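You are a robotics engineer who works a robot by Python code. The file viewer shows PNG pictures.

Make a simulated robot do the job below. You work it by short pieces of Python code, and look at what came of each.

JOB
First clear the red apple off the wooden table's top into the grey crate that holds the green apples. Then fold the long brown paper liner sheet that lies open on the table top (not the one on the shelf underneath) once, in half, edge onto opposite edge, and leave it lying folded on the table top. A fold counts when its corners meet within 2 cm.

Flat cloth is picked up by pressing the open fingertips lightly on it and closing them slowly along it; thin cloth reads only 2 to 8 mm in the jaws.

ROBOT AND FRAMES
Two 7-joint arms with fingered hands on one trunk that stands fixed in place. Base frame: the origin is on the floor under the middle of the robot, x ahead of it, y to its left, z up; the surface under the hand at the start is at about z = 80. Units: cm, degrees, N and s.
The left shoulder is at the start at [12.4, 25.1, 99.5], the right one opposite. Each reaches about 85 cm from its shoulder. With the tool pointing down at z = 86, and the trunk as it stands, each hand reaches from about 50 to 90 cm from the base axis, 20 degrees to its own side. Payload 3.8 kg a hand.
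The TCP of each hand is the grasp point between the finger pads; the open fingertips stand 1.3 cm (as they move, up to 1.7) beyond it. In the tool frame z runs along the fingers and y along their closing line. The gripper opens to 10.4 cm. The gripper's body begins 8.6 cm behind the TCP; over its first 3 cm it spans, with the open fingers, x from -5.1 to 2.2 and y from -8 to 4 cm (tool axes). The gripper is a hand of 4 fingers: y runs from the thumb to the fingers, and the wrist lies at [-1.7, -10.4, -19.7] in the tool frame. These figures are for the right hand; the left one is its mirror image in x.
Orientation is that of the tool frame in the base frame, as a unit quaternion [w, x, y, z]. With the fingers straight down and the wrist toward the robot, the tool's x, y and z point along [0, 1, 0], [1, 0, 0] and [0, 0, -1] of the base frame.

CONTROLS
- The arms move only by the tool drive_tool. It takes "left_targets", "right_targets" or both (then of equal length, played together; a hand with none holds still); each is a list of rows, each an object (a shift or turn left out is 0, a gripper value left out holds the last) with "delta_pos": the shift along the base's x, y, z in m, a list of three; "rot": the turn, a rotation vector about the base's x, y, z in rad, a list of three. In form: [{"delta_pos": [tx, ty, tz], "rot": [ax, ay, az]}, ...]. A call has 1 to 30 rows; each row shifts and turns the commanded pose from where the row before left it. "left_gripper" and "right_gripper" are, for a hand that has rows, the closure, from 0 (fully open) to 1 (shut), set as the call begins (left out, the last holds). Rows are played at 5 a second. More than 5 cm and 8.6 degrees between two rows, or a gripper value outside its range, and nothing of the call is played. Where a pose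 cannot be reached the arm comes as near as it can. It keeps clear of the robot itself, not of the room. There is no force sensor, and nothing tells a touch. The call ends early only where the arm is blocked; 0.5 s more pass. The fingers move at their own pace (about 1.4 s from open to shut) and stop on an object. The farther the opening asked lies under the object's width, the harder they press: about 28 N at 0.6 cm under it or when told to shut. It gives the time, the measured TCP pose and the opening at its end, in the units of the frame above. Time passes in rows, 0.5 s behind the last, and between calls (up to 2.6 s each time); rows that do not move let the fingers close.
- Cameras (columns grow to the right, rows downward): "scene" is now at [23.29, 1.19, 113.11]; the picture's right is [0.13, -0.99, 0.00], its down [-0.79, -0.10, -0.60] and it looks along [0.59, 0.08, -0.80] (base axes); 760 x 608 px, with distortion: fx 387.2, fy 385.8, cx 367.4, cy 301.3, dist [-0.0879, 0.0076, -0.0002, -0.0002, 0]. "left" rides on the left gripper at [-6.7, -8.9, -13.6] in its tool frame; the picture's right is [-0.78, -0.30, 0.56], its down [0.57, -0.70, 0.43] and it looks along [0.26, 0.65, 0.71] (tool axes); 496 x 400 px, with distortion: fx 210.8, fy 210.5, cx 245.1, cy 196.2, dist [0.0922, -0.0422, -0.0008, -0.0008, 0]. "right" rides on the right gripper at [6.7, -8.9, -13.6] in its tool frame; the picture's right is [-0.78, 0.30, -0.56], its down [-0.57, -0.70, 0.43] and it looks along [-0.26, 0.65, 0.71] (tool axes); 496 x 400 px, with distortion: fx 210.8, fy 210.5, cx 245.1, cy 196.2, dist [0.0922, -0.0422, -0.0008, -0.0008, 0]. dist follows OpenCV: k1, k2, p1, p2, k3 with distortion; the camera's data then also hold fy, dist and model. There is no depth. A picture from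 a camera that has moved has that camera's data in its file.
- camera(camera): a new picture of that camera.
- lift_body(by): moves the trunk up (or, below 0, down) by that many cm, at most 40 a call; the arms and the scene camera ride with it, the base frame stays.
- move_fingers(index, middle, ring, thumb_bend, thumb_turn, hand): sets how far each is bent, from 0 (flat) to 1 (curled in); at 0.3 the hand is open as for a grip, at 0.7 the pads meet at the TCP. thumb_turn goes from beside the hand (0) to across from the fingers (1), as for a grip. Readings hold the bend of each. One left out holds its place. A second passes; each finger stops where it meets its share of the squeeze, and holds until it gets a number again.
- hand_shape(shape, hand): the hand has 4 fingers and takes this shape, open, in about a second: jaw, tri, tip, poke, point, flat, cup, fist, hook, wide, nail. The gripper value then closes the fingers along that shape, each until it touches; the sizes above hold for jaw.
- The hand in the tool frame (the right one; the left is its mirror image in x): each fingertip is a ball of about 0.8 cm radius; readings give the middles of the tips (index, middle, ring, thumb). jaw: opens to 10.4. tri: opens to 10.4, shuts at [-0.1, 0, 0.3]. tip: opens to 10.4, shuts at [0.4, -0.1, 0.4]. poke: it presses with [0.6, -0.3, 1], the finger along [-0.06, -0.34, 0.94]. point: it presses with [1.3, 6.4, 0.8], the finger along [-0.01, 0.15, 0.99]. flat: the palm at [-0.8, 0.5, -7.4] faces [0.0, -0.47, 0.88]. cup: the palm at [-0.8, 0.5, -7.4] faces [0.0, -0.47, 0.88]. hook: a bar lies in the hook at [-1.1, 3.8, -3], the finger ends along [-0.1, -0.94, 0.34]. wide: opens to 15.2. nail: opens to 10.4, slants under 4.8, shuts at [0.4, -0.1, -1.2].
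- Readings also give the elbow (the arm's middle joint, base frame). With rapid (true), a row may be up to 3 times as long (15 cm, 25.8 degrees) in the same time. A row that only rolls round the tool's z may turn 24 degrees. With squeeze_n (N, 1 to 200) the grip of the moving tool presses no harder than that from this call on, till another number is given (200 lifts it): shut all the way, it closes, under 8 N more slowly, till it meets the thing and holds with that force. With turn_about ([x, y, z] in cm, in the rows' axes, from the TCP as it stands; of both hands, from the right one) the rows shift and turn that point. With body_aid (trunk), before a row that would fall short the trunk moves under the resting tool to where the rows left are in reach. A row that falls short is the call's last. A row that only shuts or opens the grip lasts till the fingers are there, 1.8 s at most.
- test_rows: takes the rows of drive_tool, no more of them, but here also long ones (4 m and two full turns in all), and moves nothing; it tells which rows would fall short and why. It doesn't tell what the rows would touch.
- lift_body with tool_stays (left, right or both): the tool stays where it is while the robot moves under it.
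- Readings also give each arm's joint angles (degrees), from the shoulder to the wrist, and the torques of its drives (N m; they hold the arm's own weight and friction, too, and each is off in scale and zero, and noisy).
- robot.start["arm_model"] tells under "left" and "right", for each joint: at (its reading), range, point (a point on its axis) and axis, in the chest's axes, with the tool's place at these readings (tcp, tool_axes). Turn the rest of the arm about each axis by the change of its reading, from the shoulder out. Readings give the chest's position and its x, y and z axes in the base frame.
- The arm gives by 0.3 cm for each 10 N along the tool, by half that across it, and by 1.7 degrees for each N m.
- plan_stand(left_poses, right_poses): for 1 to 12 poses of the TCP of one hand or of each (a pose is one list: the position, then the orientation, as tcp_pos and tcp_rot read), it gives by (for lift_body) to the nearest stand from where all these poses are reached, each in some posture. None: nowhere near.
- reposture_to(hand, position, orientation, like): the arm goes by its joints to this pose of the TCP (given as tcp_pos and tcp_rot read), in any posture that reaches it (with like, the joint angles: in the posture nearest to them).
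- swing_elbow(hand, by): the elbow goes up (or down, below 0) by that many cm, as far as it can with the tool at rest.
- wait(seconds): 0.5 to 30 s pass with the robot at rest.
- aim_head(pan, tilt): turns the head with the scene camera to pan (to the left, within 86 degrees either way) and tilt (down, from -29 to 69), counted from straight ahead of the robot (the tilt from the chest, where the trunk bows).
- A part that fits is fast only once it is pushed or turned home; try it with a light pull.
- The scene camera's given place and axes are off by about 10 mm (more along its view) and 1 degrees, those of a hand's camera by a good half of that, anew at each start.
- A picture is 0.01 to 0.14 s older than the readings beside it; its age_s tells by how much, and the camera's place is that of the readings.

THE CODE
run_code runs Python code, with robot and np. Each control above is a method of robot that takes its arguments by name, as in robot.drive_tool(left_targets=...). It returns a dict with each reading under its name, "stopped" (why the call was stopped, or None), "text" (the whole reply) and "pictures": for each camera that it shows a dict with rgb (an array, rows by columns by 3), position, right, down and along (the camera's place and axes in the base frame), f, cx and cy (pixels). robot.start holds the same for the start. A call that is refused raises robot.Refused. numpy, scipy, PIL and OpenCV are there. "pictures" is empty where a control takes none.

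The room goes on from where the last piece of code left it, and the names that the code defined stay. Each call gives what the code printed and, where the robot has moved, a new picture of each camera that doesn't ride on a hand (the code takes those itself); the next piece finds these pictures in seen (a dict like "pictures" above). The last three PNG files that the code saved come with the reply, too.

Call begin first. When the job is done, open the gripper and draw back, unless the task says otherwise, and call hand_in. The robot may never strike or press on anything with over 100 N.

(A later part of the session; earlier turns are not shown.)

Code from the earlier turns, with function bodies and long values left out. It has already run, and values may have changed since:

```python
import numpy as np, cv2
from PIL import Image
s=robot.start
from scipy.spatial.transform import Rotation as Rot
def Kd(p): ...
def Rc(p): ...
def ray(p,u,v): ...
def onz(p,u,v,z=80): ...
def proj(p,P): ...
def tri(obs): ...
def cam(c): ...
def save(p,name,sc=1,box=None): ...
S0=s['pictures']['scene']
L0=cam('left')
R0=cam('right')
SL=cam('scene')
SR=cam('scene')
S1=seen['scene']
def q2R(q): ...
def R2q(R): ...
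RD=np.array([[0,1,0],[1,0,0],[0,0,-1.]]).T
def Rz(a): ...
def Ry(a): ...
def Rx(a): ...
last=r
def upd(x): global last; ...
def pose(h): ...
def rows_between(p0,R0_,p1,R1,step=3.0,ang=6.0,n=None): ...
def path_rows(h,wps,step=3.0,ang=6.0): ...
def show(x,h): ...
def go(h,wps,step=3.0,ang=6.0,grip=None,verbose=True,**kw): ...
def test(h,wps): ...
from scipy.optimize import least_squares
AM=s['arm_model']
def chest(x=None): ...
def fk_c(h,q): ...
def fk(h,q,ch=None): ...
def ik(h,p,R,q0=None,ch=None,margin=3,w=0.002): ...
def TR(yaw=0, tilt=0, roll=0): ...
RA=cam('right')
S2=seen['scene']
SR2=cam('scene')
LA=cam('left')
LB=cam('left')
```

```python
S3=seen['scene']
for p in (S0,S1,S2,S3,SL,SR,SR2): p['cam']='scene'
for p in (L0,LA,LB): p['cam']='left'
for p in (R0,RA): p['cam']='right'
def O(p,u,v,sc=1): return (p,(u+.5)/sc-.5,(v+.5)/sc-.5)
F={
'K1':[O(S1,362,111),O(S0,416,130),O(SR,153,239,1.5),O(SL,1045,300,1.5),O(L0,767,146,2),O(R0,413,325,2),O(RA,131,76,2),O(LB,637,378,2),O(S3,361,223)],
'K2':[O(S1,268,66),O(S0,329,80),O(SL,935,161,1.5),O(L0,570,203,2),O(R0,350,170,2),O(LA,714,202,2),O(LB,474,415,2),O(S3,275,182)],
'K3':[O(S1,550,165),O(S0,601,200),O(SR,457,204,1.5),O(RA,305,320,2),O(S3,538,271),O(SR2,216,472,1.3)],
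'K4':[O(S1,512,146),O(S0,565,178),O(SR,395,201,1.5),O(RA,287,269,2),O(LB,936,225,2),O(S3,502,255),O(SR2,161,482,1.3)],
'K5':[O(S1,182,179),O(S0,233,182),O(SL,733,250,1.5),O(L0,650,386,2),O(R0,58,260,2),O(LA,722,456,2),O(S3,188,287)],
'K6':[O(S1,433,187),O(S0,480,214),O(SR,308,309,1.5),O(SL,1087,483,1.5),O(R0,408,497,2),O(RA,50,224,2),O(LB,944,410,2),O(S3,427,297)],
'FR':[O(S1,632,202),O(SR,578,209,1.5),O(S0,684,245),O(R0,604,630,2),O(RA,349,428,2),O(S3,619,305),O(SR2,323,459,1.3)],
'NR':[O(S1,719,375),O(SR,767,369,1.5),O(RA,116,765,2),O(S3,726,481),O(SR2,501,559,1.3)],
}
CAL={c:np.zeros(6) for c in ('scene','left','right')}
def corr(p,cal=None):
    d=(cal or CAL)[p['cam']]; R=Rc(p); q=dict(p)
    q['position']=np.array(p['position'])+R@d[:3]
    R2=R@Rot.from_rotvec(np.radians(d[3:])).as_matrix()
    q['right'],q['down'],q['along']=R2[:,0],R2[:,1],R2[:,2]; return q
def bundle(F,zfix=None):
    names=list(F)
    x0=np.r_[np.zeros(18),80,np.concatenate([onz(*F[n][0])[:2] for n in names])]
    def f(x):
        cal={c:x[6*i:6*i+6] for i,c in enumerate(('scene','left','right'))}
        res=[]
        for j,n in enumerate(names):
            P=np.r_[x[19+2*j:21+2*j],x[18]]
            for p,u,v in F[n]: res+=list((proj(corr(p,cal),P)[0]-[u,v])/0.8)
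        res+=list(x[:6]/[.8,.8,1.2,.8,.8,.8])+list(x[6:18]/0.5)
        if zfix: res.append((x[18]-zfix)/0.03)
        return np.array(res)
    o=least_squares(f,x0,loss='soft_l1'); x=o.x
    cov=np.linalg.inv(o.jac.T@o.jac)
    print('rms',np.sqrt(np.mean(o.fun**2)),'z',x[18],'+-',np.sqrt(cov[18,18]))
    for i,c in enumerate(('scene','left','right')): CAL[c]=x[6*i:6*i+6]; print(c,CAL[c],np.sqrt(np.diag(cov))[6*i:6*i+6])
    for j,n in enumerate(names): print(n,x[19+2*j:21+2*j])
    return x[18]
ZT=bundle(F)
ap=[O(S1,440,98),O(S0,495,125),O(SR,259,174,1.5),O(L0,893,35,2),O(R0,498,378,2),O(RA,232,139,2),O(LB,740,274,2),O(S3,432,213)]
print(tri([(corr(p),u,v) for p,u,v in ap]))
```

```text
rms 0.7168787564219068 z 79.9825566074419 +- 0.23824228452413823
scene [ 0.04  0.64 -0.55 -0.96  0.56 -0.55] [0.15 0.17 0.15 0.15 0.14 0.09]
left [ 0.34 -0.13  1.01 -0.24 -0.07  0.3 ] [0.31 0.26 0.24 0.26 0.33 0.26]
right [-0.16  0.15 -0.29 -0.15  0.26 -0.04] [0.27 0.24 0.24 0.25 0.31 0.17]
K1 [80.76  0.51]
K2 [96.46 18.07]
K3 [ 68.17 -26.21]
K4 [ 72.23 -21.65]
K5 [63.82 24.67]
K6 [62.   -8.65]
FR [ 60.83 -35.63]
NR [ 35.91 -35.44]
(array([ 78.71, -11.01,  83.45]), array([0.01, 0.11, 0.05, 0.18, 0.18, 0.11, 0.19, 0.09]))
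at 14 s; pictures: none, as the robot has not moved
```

```python
def cam(c):
    p=robot.camera(camera=c)['pictures'][c]; p['cam']=c; return p
def sc():
    p=seen['scene']; p['cam']='scene'; return p
def Z(p,u,v,z=80,s_=1): return onz(corr(p),(u+.5)/s_-.5,(v+.5)/s_-.5,z)
def T3(*obs): return tri([(corr(p),u,v) for p,u,v in obs])
def topdown(p,z=80,xr=(25,100),yr=(-60,85),k=7,grid=True,name=None):
    xs=xr[1]-np.arange(int((xr[1]-xr[0])*k))/k; ys=yr[1]-np.arange(int((yr[1]-yr[0])*k))/k
    X,Y=np.meshgrid(xs,ys,indexing='ij'); P=np.c_[X.ravel(),Y.ravel(),np.full(X.size,z)]
    q=corr(p); c=(P-q['position'])@Rc(q); K,d=Kd(q)
    a=c[:,0]/c[:,2]; b=c[:,1]/c[:,2]; r2=a*a+b*b; g=1+d[0]*r2+d[1]*r2*r2
    u=K[0,0]*(a*g+2*d[2]*a*b+d[3]*(r2+2*a*a))+K[0,2]; v=K[1,1]*(b*g+d[2]*(r2+2*b*b)+2*d[3]*a*b)+K[1,2]
    bad=(c[:,2]<=0)|(r2>2.6); u[bad]=-9; v[bad]=-9
    im=cv2.remap(p['rgb'],u.reshape(X.shape).astype('f4'),v.reshape(X.shape).astype('f4'),cv2.INTER_CUBIC)
    if grid:
        st=10 if (yr[1]-yr[0])>60 else 5
        ov=im.copy()
        for xv in range(int(np.ceil(xr[0]/st))*st,int(xr[1])+1,st):
            i=int(round((xr[1]-xv)*k)); cv2.line(ov,(0,i),(im.shape[1],i),(0,255,255),1); cv2.putText(im,str(xv),(2,i-2),0,0.45,(255,0,255),1);cv2.putText(ov,str(xv),(2,i-2),0,0.45,(255,0,255),1)
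        for yv in range(int(np.ceil(yr[0]/st))*st,int(yr[1])+1,st):
            j=int(round((yr[1]-yv)*k)); cv2.line(ov,(j,0),(j,im.shape[0]),(0,255,255),1); cv2.putText(im,str(yv),(j+2,12),0,0.45,(255,0,255),1);cv2.putText(ov,str(yv),(j+2,12),0,0.45,(255,0,255),1)
        im=cv2.addWeighted(im,0.7,ov,0.3,0)
    if name: Image.fromarray(im).save(name+'.png')
    return im
A=np.array([78.71,-11.01,83.45])
for p in (S1,S3,SR,LB,RA):
    im=p['rgb'].astype(int); m=((im[...,0]>im[...,1]*1.9)&(im[...,0]>30)).astype('u1')
    n,lab=cv2.connectedComponents(m); u,v=proj(corr(p),A)[0]
    l=np.bincount(lab[int(v)-8:int(v)+8,int(u)-8:int(u)+8].ravel())[1:].argmax()+1
    cs,_=cv2.findContours((lab==l).astype('u1'),cv2.RETR_EXTERNAL,cv2.CHAIN_APPROX_NONE); c=cv2.convexHull(cs[0])[:,0]
    q=corr(p); dd=[np.linalg.norm(np.cross(A-q['position'],ray(q,*uv))) for uv in c.astype(float)]
    print(np.min(dd),np.mean(dd),np.max(dd))
print('NL',Z(SL,332,267,80,1.5),'edge',Z(SL,365,250,80,1.5),'far',Z(SL,562,180,80,1.5),Z(LA,522,528,80,2),Z(L0,520,500,80,2))
print('crate far right top',T3(O(SL,642,54,1.5),O(S0,114,86),O(S3,67,202),O(LA,478,393,2),O(LB,252,709,2)))
print('crate bottom',Z(SL,395,265,80,1.5),Z(SL,640,135,80,1.5))
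topdown(SL,88.5,(30,95),(25,90),12,name='a')
topdown(SL,80,(25,95),(0,90),11,name='b')
topdown(SR2,80,(25,115),(-115,0),8,name='c')
```

```text
3.776419623668555 3.9419014225613522 4.188581239854462
3.791803194001655 3.9436235013734007 4.173651989049421
3.641166785670608 3.9304616107467893 4.103743136214101
3.6872851611595 3.956790831341214 4.2671260025240425
3.6341374967571958 3.915150405051401 4.114948212848595
NL [36.23 48.3  80.  ] edge [39.7 48.2 80. ] far [60.73 43.7  80.  ] [60.96 43.65 80.  ] [60.7 42.6 80. ]
crate far right top (array([72.15, 43.68, 89.07]), array([0.31, 0.05, 0.1 , 0.11, 0.1 ]))
crate bottom [40.36 44.45 80.  ] [74.01 44.29 80.  ]
at 14 s; pictures: a.png, b.png, c.png
```

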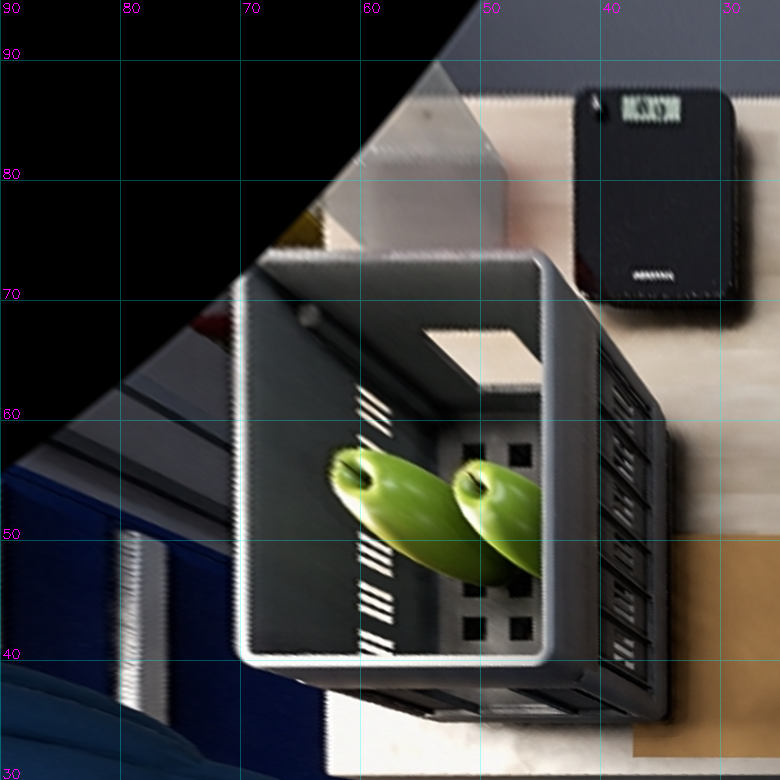

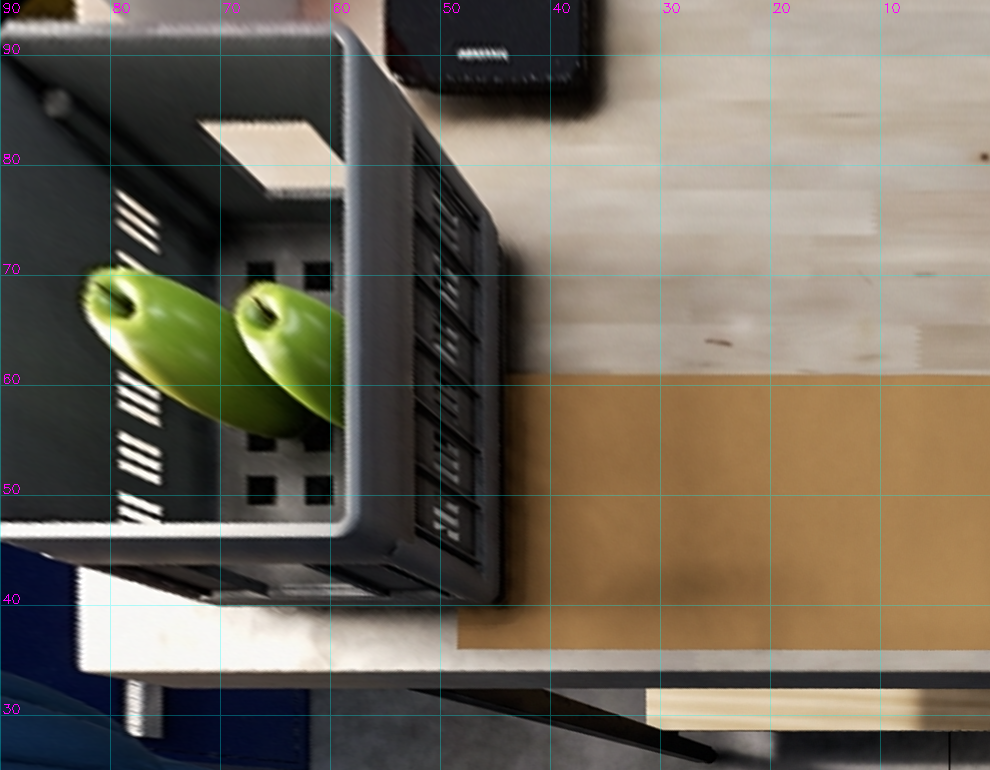

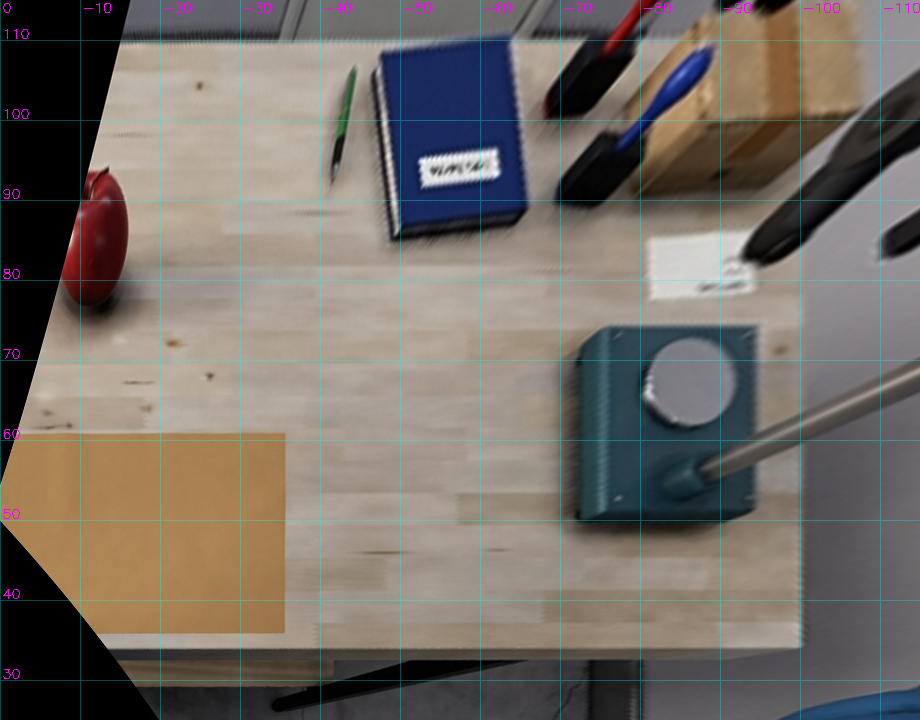

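```python
Ra=TR(-30,15); zt=Ra[:,2]
G=A+zt*0.3-Ra[:,0]*0.4
test('left',[(G-zt*12,Ra),(G,Ra),(G+[-4,2,12],Ra),([62,30,102],TR(20,10)),([66,59,101],TR(70,0)),([66,59,85],TR(70,0))])
x=go('left',[(G-zt*14,Ra),(G-zt*8,Ra)],step=3,grip=0)
LC=cam('left'); 
im=LC['rgb'].copy(); im=cv2.resize(im,None,fx=2,fy=2,interpolation=cv2.INTER_CUBIC)
u,v=proj(corr(LC),A)[0]; cv2.drawMarker(im,(int(u*2),int(v*2)),(0,255,0))
Image.fromarray(im).save('a.png')
```

```text
every row is in reach
left fingertips at the last pose, as now bent (base frame): [[69.2, 64.3, 84.7], [67.0, 65.1, 84.6], [64.8, 65.9, 85.0], [64.0, 53.5, 84.9]]
left t 17.3 stopped None pos [76.81, -10.31, 90.78] rot [0.116, 0.858, 0.497, 0.066] gap 10.41 q [112.1, -2.0, -83.8, 51.8, 66.1, -51.2, 31.6] elbow [44.38, 21.2, 103.24]
at 17 s; pictures: scene, a.png
```

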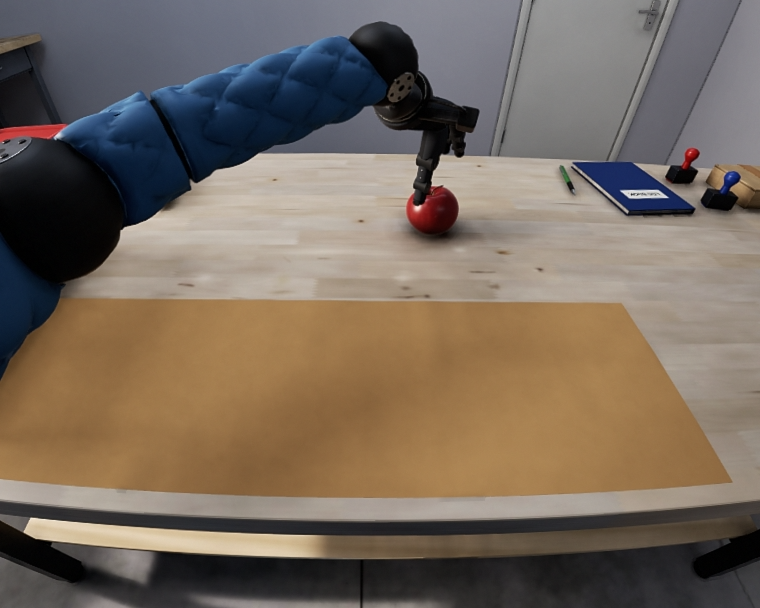

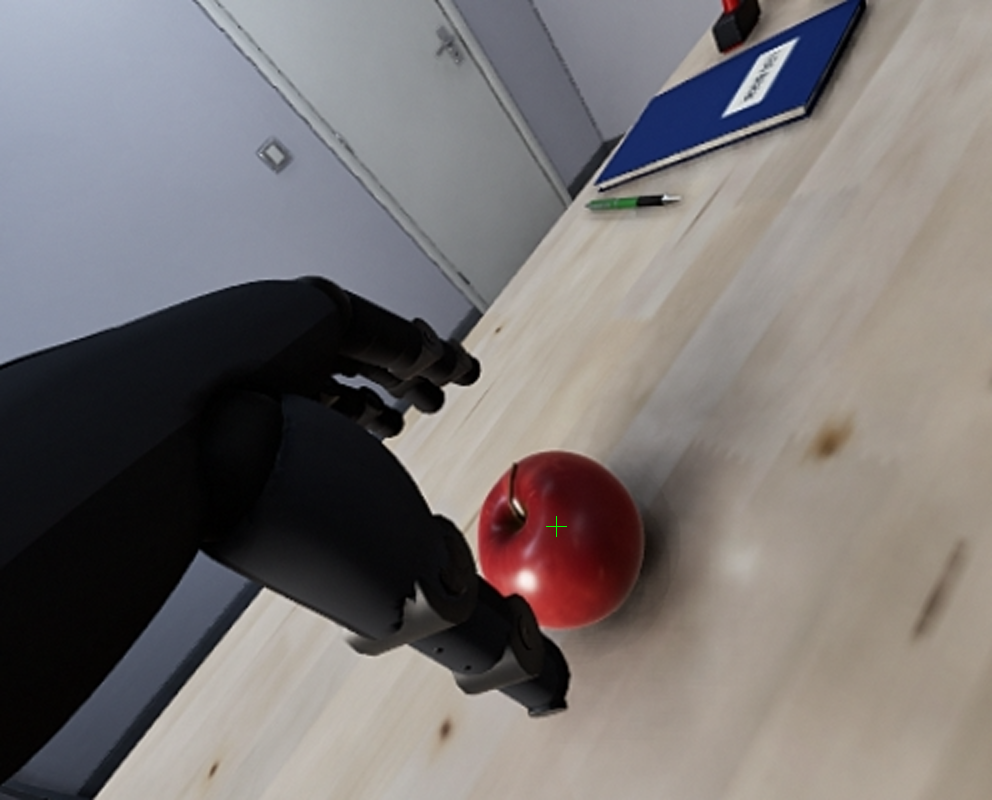

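```python
F['K1'].append(O(LC,446,730,2)); F['K4'].append(O(LC,830,440,2)); F['K2'].append(O(LC,213,769,2))
ZT=bundle(F)
A,res=T3(*(ap+[O(LC,562,540,2)]*2)); print(A,res)
print(proj(corr(LC),A)*2)
```

```text
rms 0.7377424516942632 z 80.02351051446804 +- 0.23723548396366503
scene [ 0.01  0.57 -0.56 -1.05  0.53 -0.59] [0.15 0.17 0.15 0.14 0.14 0.1 ]
left [ 0.21 -0.36  1.16 -0.46  0.15  0.54] [0.22 0.19 0.18 0.2  0.21 0.15]
right [-0.19  0.09 -0.28 -0.17  0.16 -0.09] [0.26 0.24 0.23 0.24 0.3  0.17]
K1 [80.59  0.6 ]
K2 [96.19 18.07]
K3 [ 68.1  -26.09]
K4 [ 72.09 -21.53]
K5 [63.75 24.71]
K6 [61.98 -8.57]
FR [ 60.79 -35.5 ]
NR [ 35.91 -35.37]
[ 78.4  -10.84  83.54] [0.05 0.13 0.09 0.26 0.31 0.15 0.22 0.08 0.24 0.24]
[[559.27 534.71]]
at 17 s; pictures: none, as the robot has not moved
```

```python
A=np.array([78.3,-10.8,83.5])
G=A+zt*0.2-Ra[:,0]*0.4
x=go('left',[(G-zt*7,Ra),(G,Ra)],step=1.5,grip=0)
print(x['left_fingertips'],x['left_bend'])
save(cam('left'),'a',2)
def hold(h,n=1,grip=None,**kw):
    a={h+'_targets':[{'delta_pos':[0,0,0]}]*n}
    if grip is not None: a[h+'_gripper']=grip
    return upd(robot.drive_tool(**a,**kw))
x=hold('left',8,grip=1,squeeze_n=12); show(x,'left'); print(x['left_fingertips'],x['left_bend'])
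save(cam('left'),'b',2)
```

```text
left t 19.7 stopped None pos [78.13, -11.11, 83.39] rot [0.112, 0.857, 0.498, 0.062] gap 10.41 q [105.9, -5.1, -86.9, 45.7, 63.9, -44.4, 30.9] elbow [44.19, 19.17, 99.25]
[[-1.22, 5.88, 0.26], [1.08, 6.05, 0.36], [3.54, 6.01, 0.04], [-0.01, -6.0, 0.07]] [0.3, 0.3, 0.3, 0.3, 0.98]
left t 22.7 stopped None pos [78.15, -11.01, 83.36] rot [0.111, 0.858, 0.498, 0.061] gap 7.58 q [105.9, -5.2, -86.9, 45.6, 63.9, -44.4, 30.8] elbow [44.19, 19.17, 99.25]
[[-1.09, 4.43, 0.38], [1.18, 4.91, 0.33], [3.24, 4.16, -0.02], [-0.07, -4.46, 0.3]] [0.42, 0.39, 0.44, 0.41, 0.99]
at 23 s; pictures: scene, a.png, b.png
```

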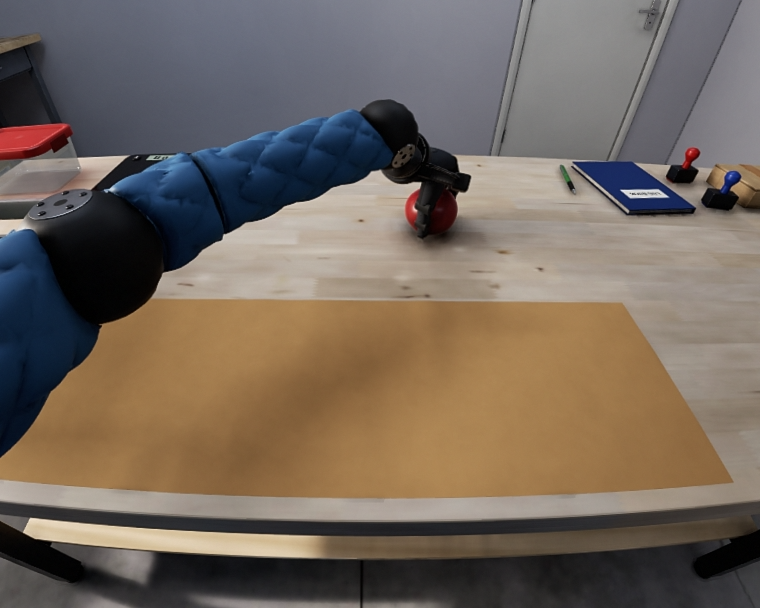

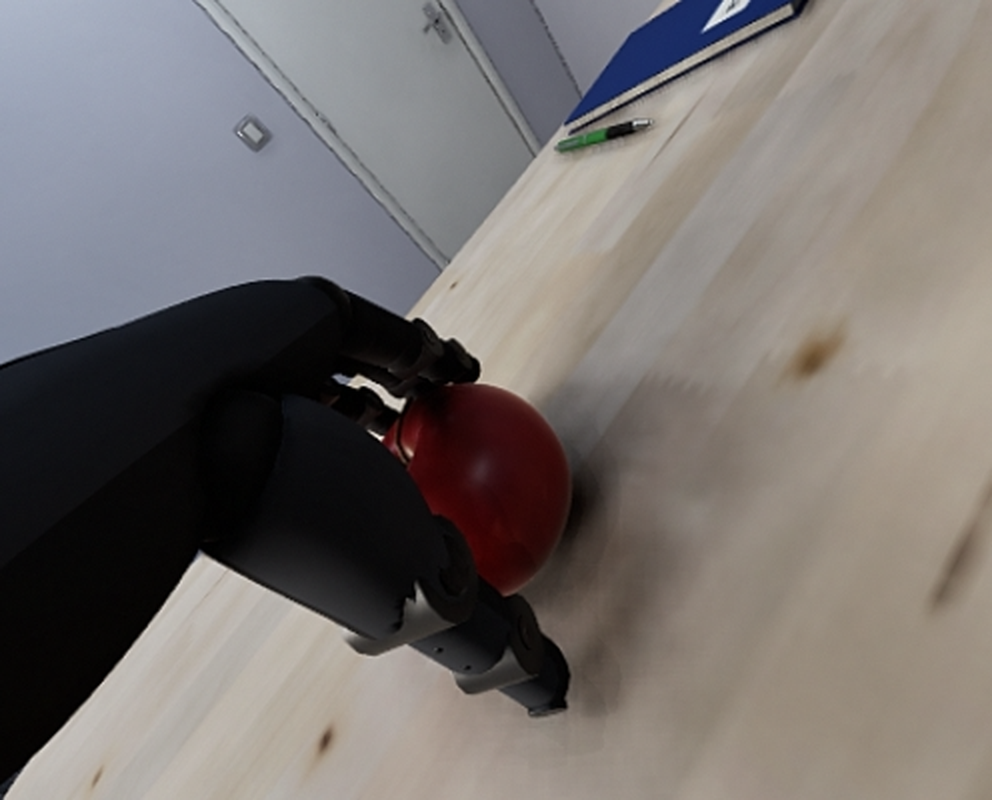

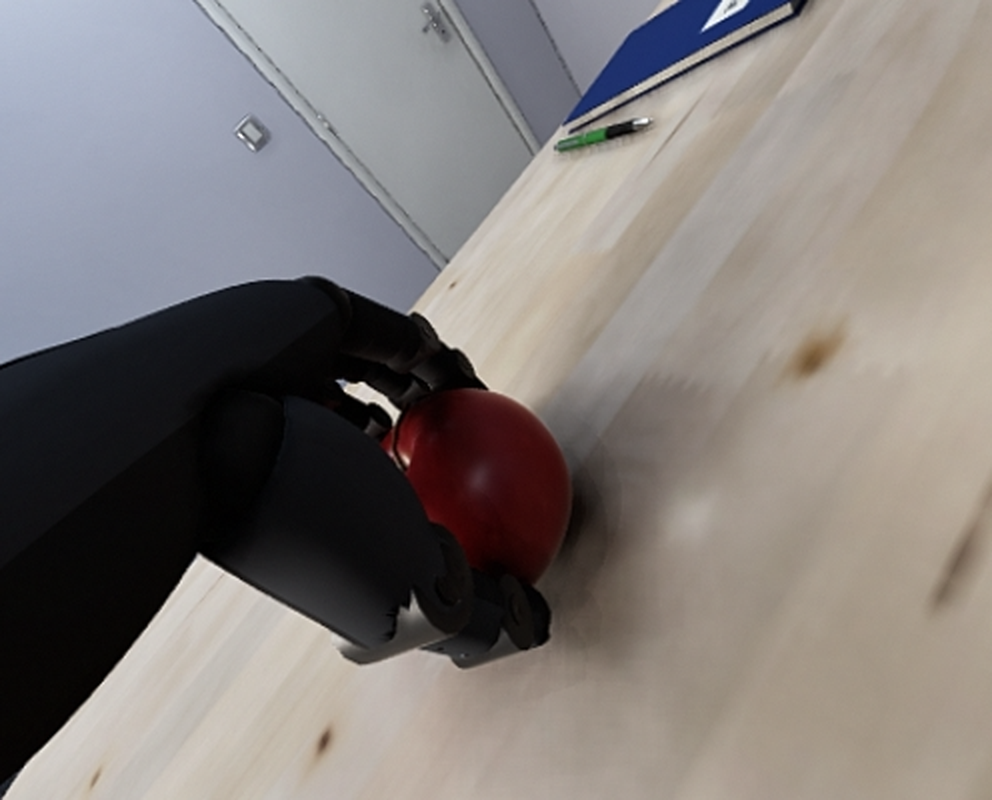

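```python
x=go('left',[(G+[-1,0.5,4],Ra)],step=1.2)
print(x['left_fingertips'])
if x['left_finger_gap']>7:
    x=go('left',[(G+[-5,3,13],Ra)],step=2.5)
print(x['left_fingertips'])
save(cam('left'),'a',2)
```

```text
left t 24.7 stopped None pos [77.18, -10.82, 87.3] rot [0.115, 0.859, 0.494, 0.067] gap 7.57 q [109.1, -2.5, -85.2, 51.7, 63.4, -48.4, 32.7] elbow [44.54, 20.99, 101.31]
[[-1.09, 4.43, 0.38], [1.05, 4.77, 0.44], [3.24, 4.16, -0.02], [-0.17, -4.54, 0.32]]
left t 27.0 stopped None pos [73.25, -8.25, 96.21] rot [0.113, 0.86, 0.494, 0.064] gap 0.3 q [117.7, 5.5, -83.9, 65.6, 68.4, -57.2, 37.4] elbow [44.0, 25.28, 106.72]
[[-0.69, 0.57, 0.47], [1.08, 1.43, 0.39], [3.04, 1.62, 0.05], [-0.02, -1.15, 0.3]]
at 28 s; pictures: scene, a.png
```

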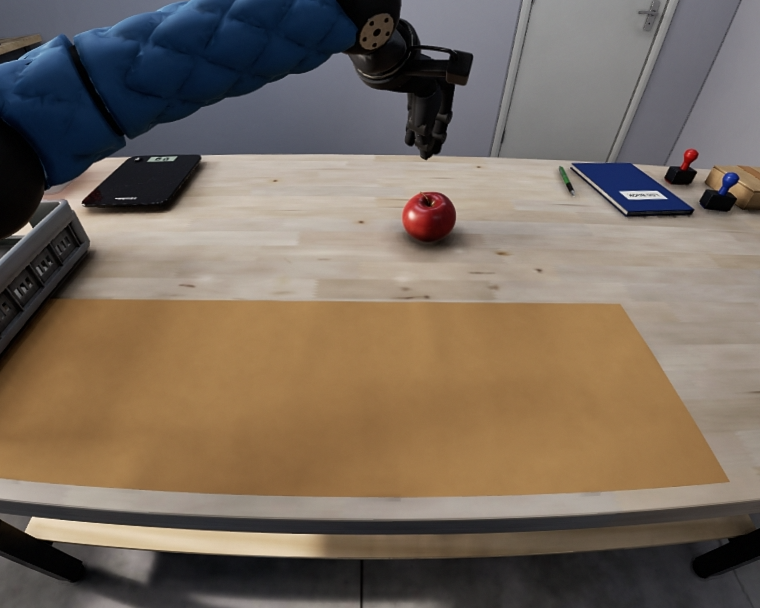

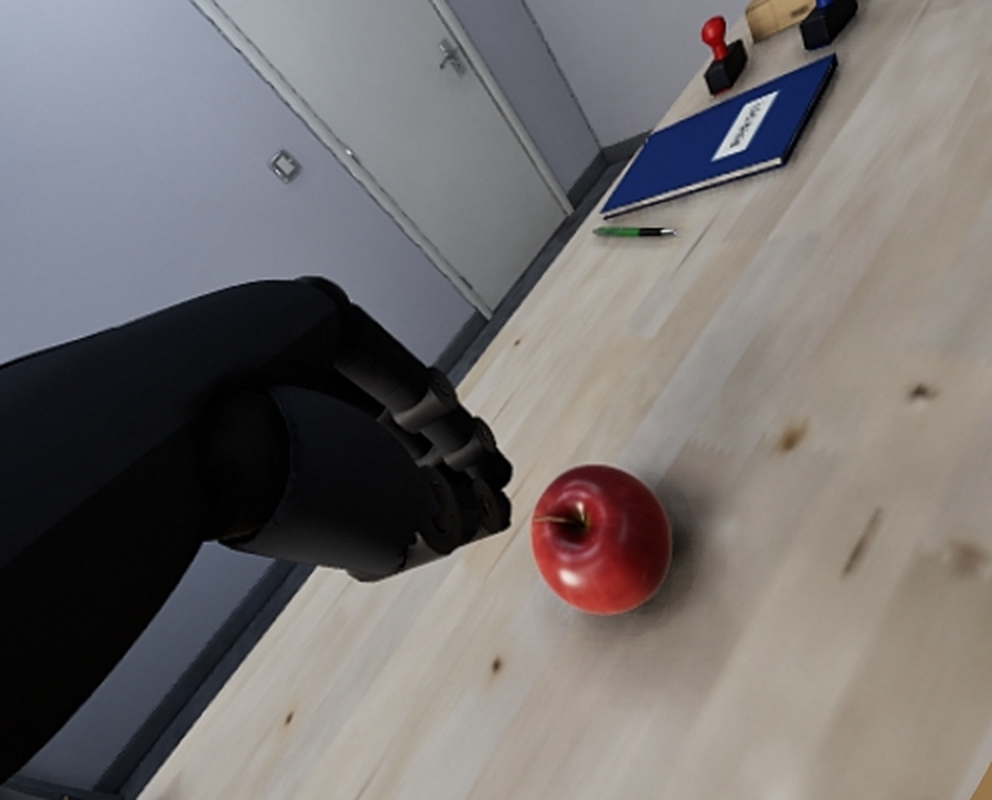

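```python
x=hold('left',3,grip=0)
Sx=cam('scene'); LD=cam('left'); RD_=cam('right')
def redfit(ps,A0):
    obs=[]
    for p in ps:
        im=p['rgb'].astype(int); m=((im[...,0]>im[...,1]*1.9)&(im[...,0]>25)).astype('u1')
        m=cv2.morphologyEx(m,cv2.MORPH_CLOSE,np.ones((3,3),'u1'))
        n,lab=cv2.connectedComponents(m); q=corr(p); u,v=proj(q,A0)[0]
        l=np.bincount(lab[int(v)-12:int(v)+12,int(u)-12:int(u)+12].ravel())[1:].argmax()+1
        cs,_=cv2.findContours((lab==l).astype('u1'),cv2.RETR_EXTERNAL,cv2.CHAIN_APPROX_NONE)
        mm=np.zeros_like(m); cv2.fillConvexPoly(mm,cv2.convexHull(cs[0]),1)
        c=cv2.findContours(mm,cv2.RETR_EXTERNAL,cv2.CHAIN_APPROX_NONE)[0][0][::3,0]
        obs.append((q['position'],np.array([ray(q,*uv) for uv in c.astype(float)])))
    def f(x): return np.concatenate([np.linalg.norm(np.cross(x[:3]-o,rs),axis=1)-x[3] for o,rs in obs])
    o=least_squares(f,np.r_[A0,4]); return o.x,np.std(o.fun)
a,e=redfit([Sx,LD,RD_],np.array([76.5,-10,83.5])); print(a,e); A=a[:3]
for tilt in (0,4,8):
    Rb=TR(-28,tilt); G=np.r_[A[:2],82]
    test('left',[(G+[-1,0.5,9],TR(-28,12)),(G+[0,0,6],Rb),(G,Rb),(G+[0,0,3],Rb),(G+[-4,2,8],Rb)])
save(LD,'a',2); save(Sx,'b',5,(370,160,490,270))
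```

```text
[ 77.03 -10.21  83.29   3.99] 0.11315440974368544
left hand would fall short: row 2, 3, 4 (row 2: joint 2 at its end (1 is at the shoulder); short by 0.6 cm and 2.0 degrees; another posture of the arm reaches the last pose; with body_aid the robot looks for a place from which the rows are in reach)
left fingertips at the last pose, as now bent (base frame): [[77.5, -12.0, 89.9], [78.7, -10.0, 89.8], [79.8, -7.9, 90.2], [67.6, -5.4, 90.0]]
every row is in reach
left fingertips at the last pose, as now bent (base frame): [[77.5, -12.0, 90.3], [78.7, -10.0, 90.2], [79.8, -7.9, 90.6], [67.6, -5.4, 89.6]]
every row is in reach
left fingertips at the last pose, as now bent (base frame): [[77.5, -12.0, 90.7], [78.7, -10.0, 90.6], [79.8, -7.9, 91.0], [67.6, -5.5, 89.2]]
at 30 s; pictures: scene, a.png, b.png
```

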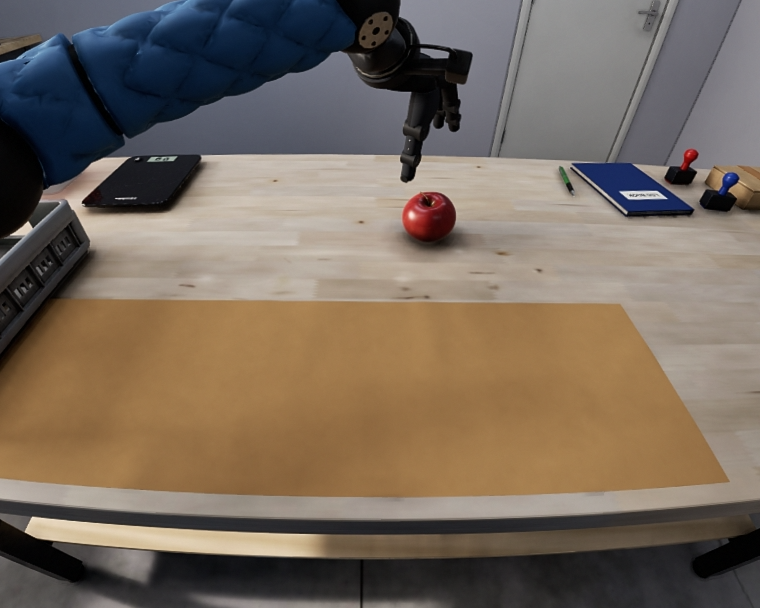

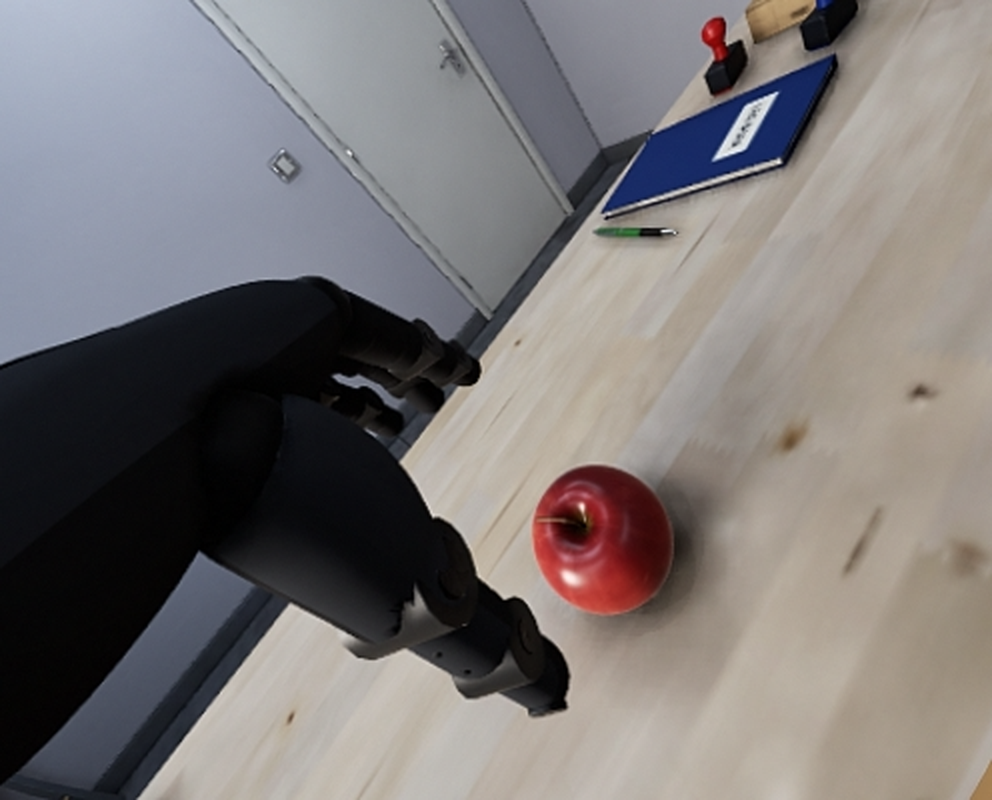

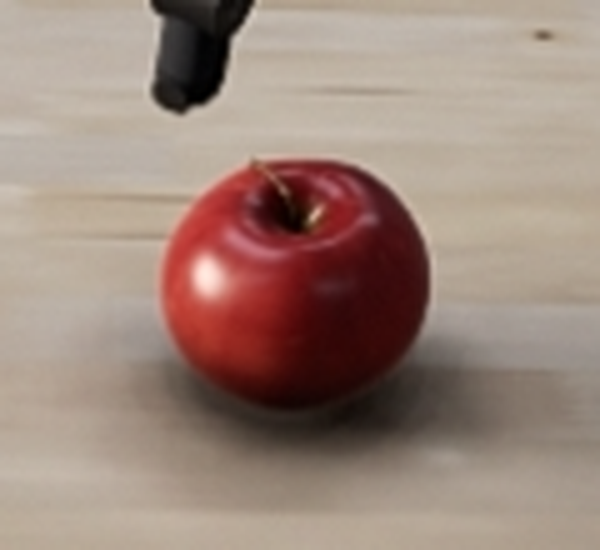

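```python
Rb=TR(-28,4); G=np.r_[A[:2],81.8]-Rb[:,0]*0.6+Rb[:,2]*np.array([1,1,0])*1.5
x=go('left',[(G+[-1,0.5,9.5],TR(-28,12)),(G+[-0.3,0.2,6.5],Rb)],step=2,grip=0)
x=go('left',[(G+[0,0,0.5],Rb)],step=1.2)
x=go('left',[(G,Rb)],step=1.2)
print(G,x['left_fingertips'],x['left_bend'])
save(cam('left'),'a',2)
```

```text
left t 32.1 stopped None pos [76.47, -10.63, 88.56] rot [0.03, 0.856, 0.516, 0.019] gap 10.35 q [112.3, -13.9, -81.8, 28.9, 75.2, -58.9, 17.7] elbow [42.65, 14.4, 103.41]
left t 33.8 stopped None pos [76.79, -10.76, 82.01] rot [0.029, 0.855, 0.517, 0.018] gap 10.35 q [105.9, -13.8, -83.0, 29.5, 71.2, -53.8, 19.2] elbow [42.5, 14.37, 99.99]
left t 34.4 stopped None pos [76.82, -10.86, 81.9] rot [0.029, 0.857, 0.514, 0.018] gap 10.35 q [107.3, -13.5, -86.2, 29.9, 74.8, -53.1, 19.0] elbow [42.89, 14.89, 100.26]
[ 76.84 -10.79  81.8 ] [[-1.08, 5.79, 0.34], [1.07, 5.95, 0.4], [3.51, 6.01, 0.01], [-0.04, -6.02, 0.15]] [0.3, 0.3, 0.3, 0.34, 0.98]
at 34 s; pictures: scene, a.png
```

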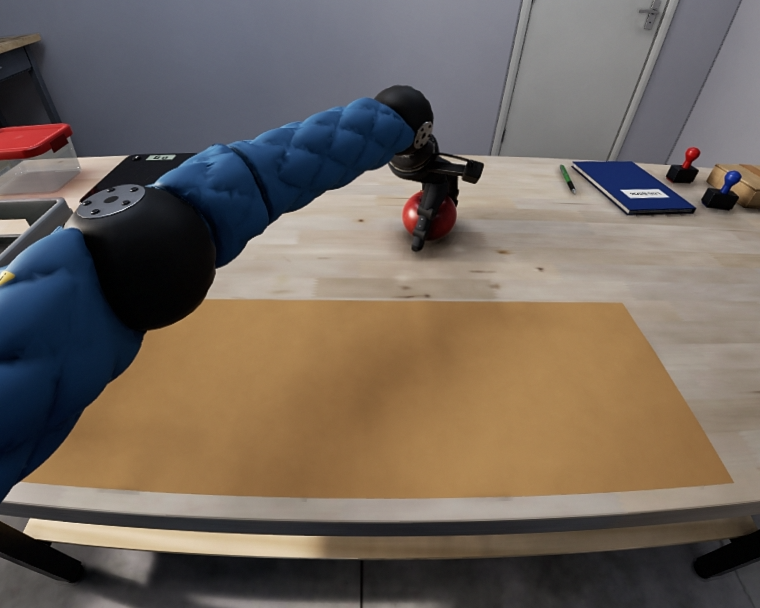

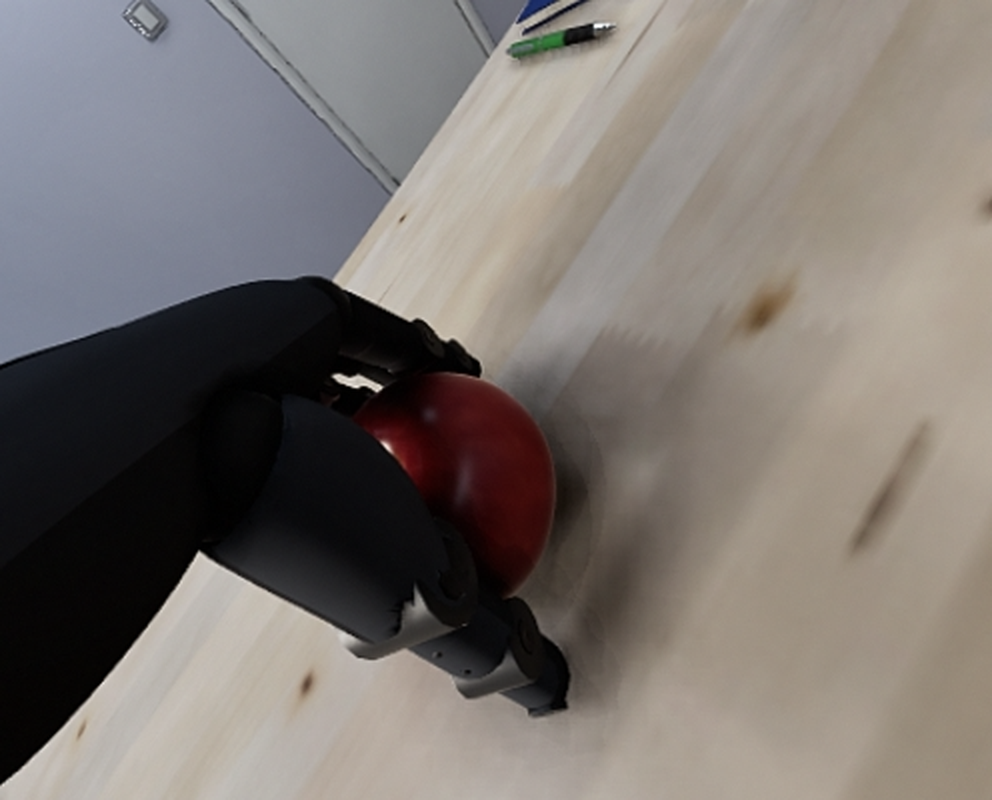

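```python
def ft(x,h): print('   tips',x[h+'_fingertips'],'bend',x[h+'_bend'],'gap',x[h+'_finger_gap'])
x=hold('left',8,grip=1,squeeze_n=20); show(x,'left'); ft(x,'left')
P1=cam('left')
x=go('left',[(G+[0,0,1.5],Rb)],step=0.5); ft(x,'left')
P2=cam('left')
x=upd(robot.wait(seconds=3)); ft(x,'left')
P3=cam('left')
def side(ps,name,sc=1,box=None):
    ims=[]
    for p in ps:
        im=Image.fromarray(p['rgb'] if isinstance(p,dict) else p)
        if box: im=im.crop(box)
        ims.append(np.array(im.resize((int(im.width*sc),int(im.height*sc)),Image.LANCZOS)))
    Image.fromarray(np.hstack(ims)).save(name+'.png')
side([P1,P2,P3],'a',2.5,(140,140,320,370))
```

```text
left t 37.3 stopped None pos [76.83, -10.83, 81.88] rot [0.029, 0.857, 0.514, 0.019] gap 7.74 q [107.2, -13.4, -86.1, 29.9, 74.7, -53.0, 19.0] elbow [42.89, 14.89, 100.26]
   tips [[-0.96, 3.87, 0.44], [1.04, 4.3, 0.29], [3.32, 3.63, -0.06], [-0.05, -4.9, 0.39]] bend [0.46, 0.43, 0.48, 0.36, 0.99] gap 7.74
left t 38.4 stopped None pos [76.82, -10.79, 83.2] rot [0.029, 0.857, 0.513, 0.017] gap 7.73 q [108.4, -13.8, -85.1, 29.4, 75.1, -54.4, 18.5] elbow [43.08, 14.45, 100.85]
   tips [[-0.96, 3.87, 0.44], [1.04, 4.3, 0.29], [3.32, 3.63, -0.06], [-0.05, -4.9, 0.39]] bend [0.46, 0.43, 0.48, 0.36, 0.99] gap 7.73
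   tips [[-0.98, 3.8, 0.44], [1.07, 4.27, 0.39], [3.39, 3.41, 0.16], [0.03, -5.02, 0.37]] bend [0.46, 0.44, 0.49, 0.36, 0.99] gap 7.69
at 41 s; pictures: scene, a.png
```

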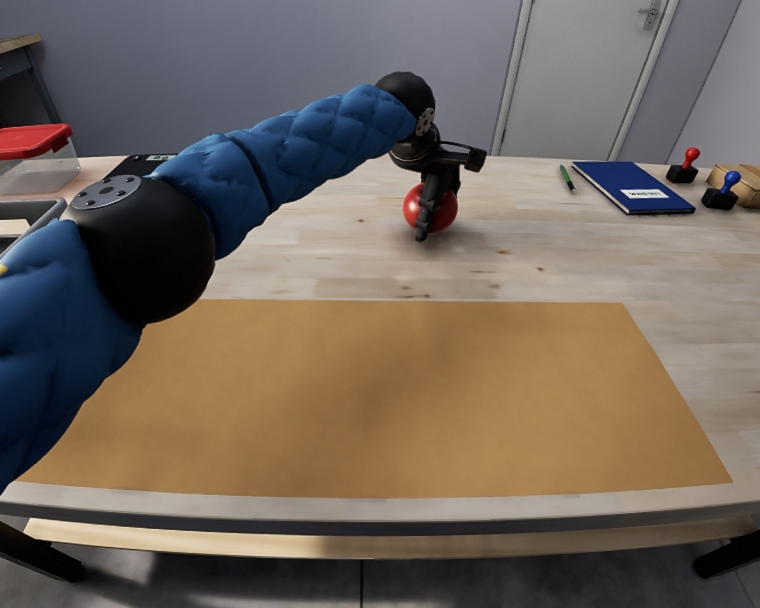

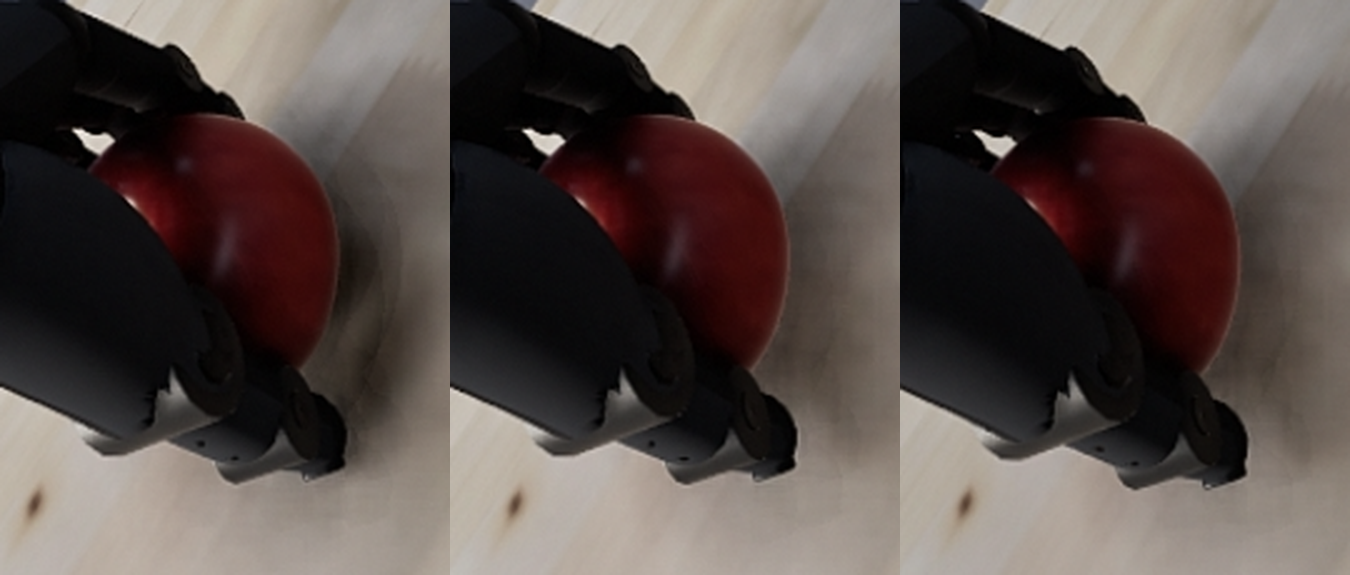

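```python
x=go('left',[([74,-6,84.2],TR(-24,4)),([69,12,84.2],TR(5,4))],step=2,ang=4); ft(x,'left')
P4=cam('left')
x=go('left',[([67,26,84.2],TR(30,4))],step=2,ang=4); ft(x,'left')
P5=cam('left')
side([P3,P4,P5],'a',2.5,(140,140,320,370)); save(P5,'b',2)
```

```text
left t 45.1 stopped None pos [68.95, 12.02, 84.55] rot [0.025, 0.675, 0.737, 0.027] gap 7.7 q [113.0, 29.9, -92.3, 95.8, 56.2, -77.7, 75.0] elbow [41.51, 38.58, 103.29]
   tips [[-0.98, 3.8, 0.44], [1.09, 4.12, 0.55], [3.39, 3.41, 0.16], [-0.03, -4.94, 0.45]] bend [0.47, 0.44, 0.49, 0.36, 0.99] gap 7.7
left t 47.2 stopped None pos [67.04, 26.11, 84.03] rot [0.015, 0.498, 0.867, 0.03] gap 7.69 q [114.7, 43.9, -94.8, 102.4, 55.1, -88.8, 88.9] elbow [37.23, 45.43, 103.04]
   tips [[-0.98, 3.8, 0.44], [1.15, 4.1, 0.45], [3.39, 3.41, 0.16], [-0.03, -4.94, 0.45]] bend [0.47, 0.44, 0.49, 0.36, 0.99] gap 7.69
at 47 s; pictures: scene, a.png, b.png
```

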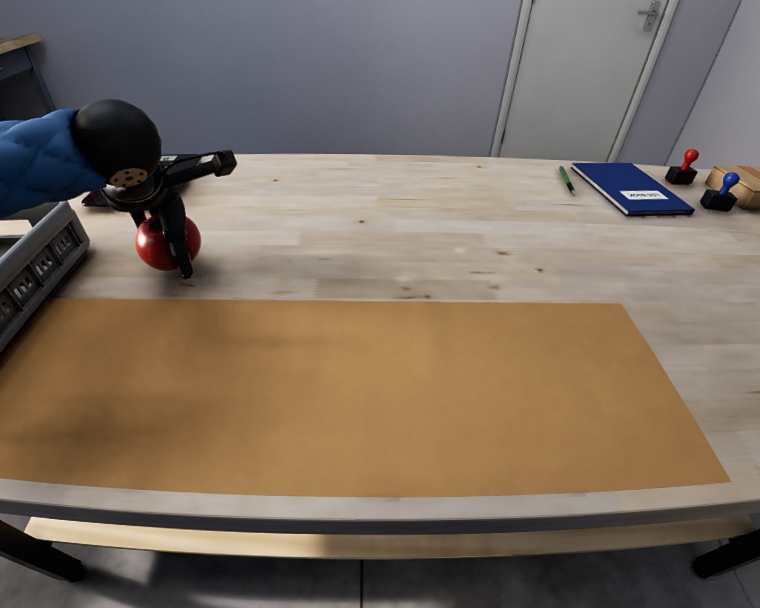

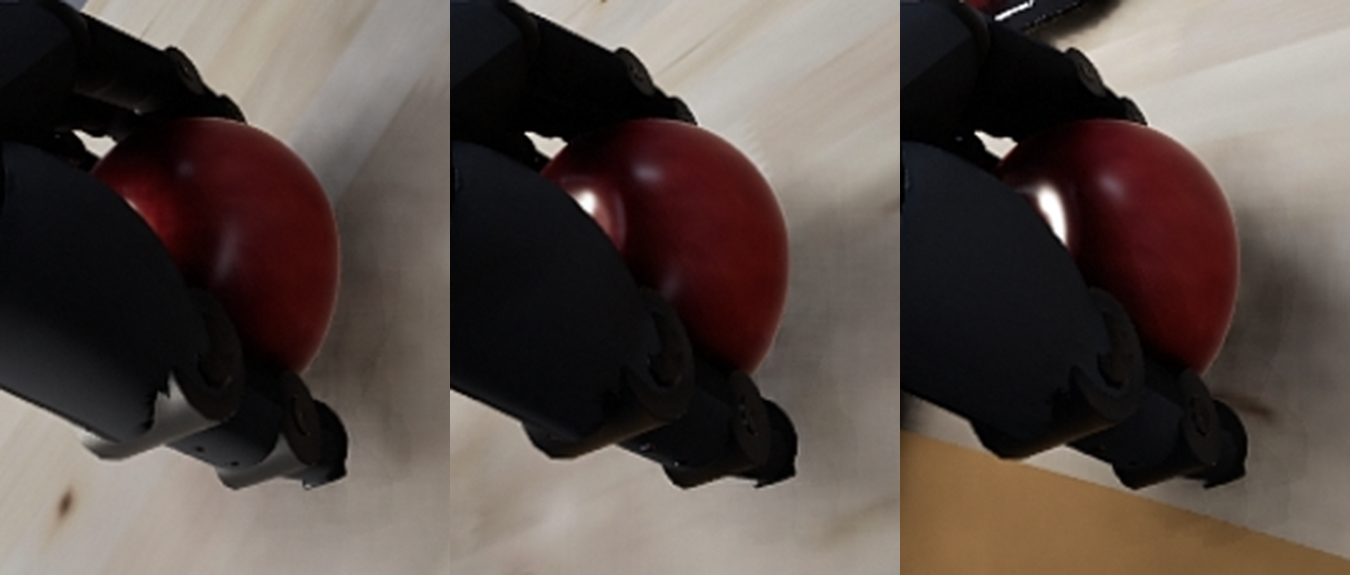

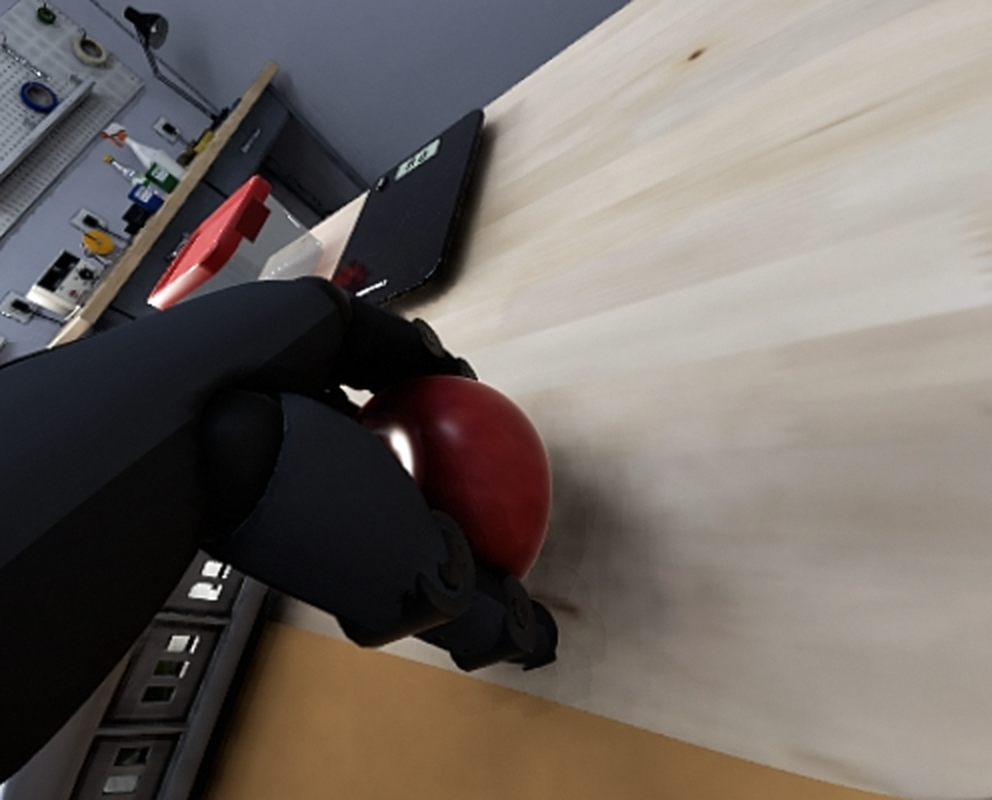

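```python
upd(robot.aim_head(pan=45,tilt=40))
x=go('left',[([67,28,95],TR(40,4)),([67,57.5,95],TR(80,4))],step=2,ang=4); ft(x,'left')
P6=cam('left'); save(P6,'a',2)
```

```text
left t 53.4 stopped None pos [67.08, 57.54, 94.97] rot [0.006, 0.088, 0.996, 0.034] gap 7.7 q [124.9, 51.1, -94.5, 60.9, 53.5, -100.4, 80.8] elbow [33.84, 48.41, 106.41]
   tips [[-0.98, 3.8, 0.44], [1.1, 4.09, 0.44], [3.39, 3.41, 0.16], [-0.03, -4.94, 0.45]] bend [0.47, 0.44, 0.49, 0.36, 0.99] gap 7.7
at 53 s; pictures: scene, a.png
```

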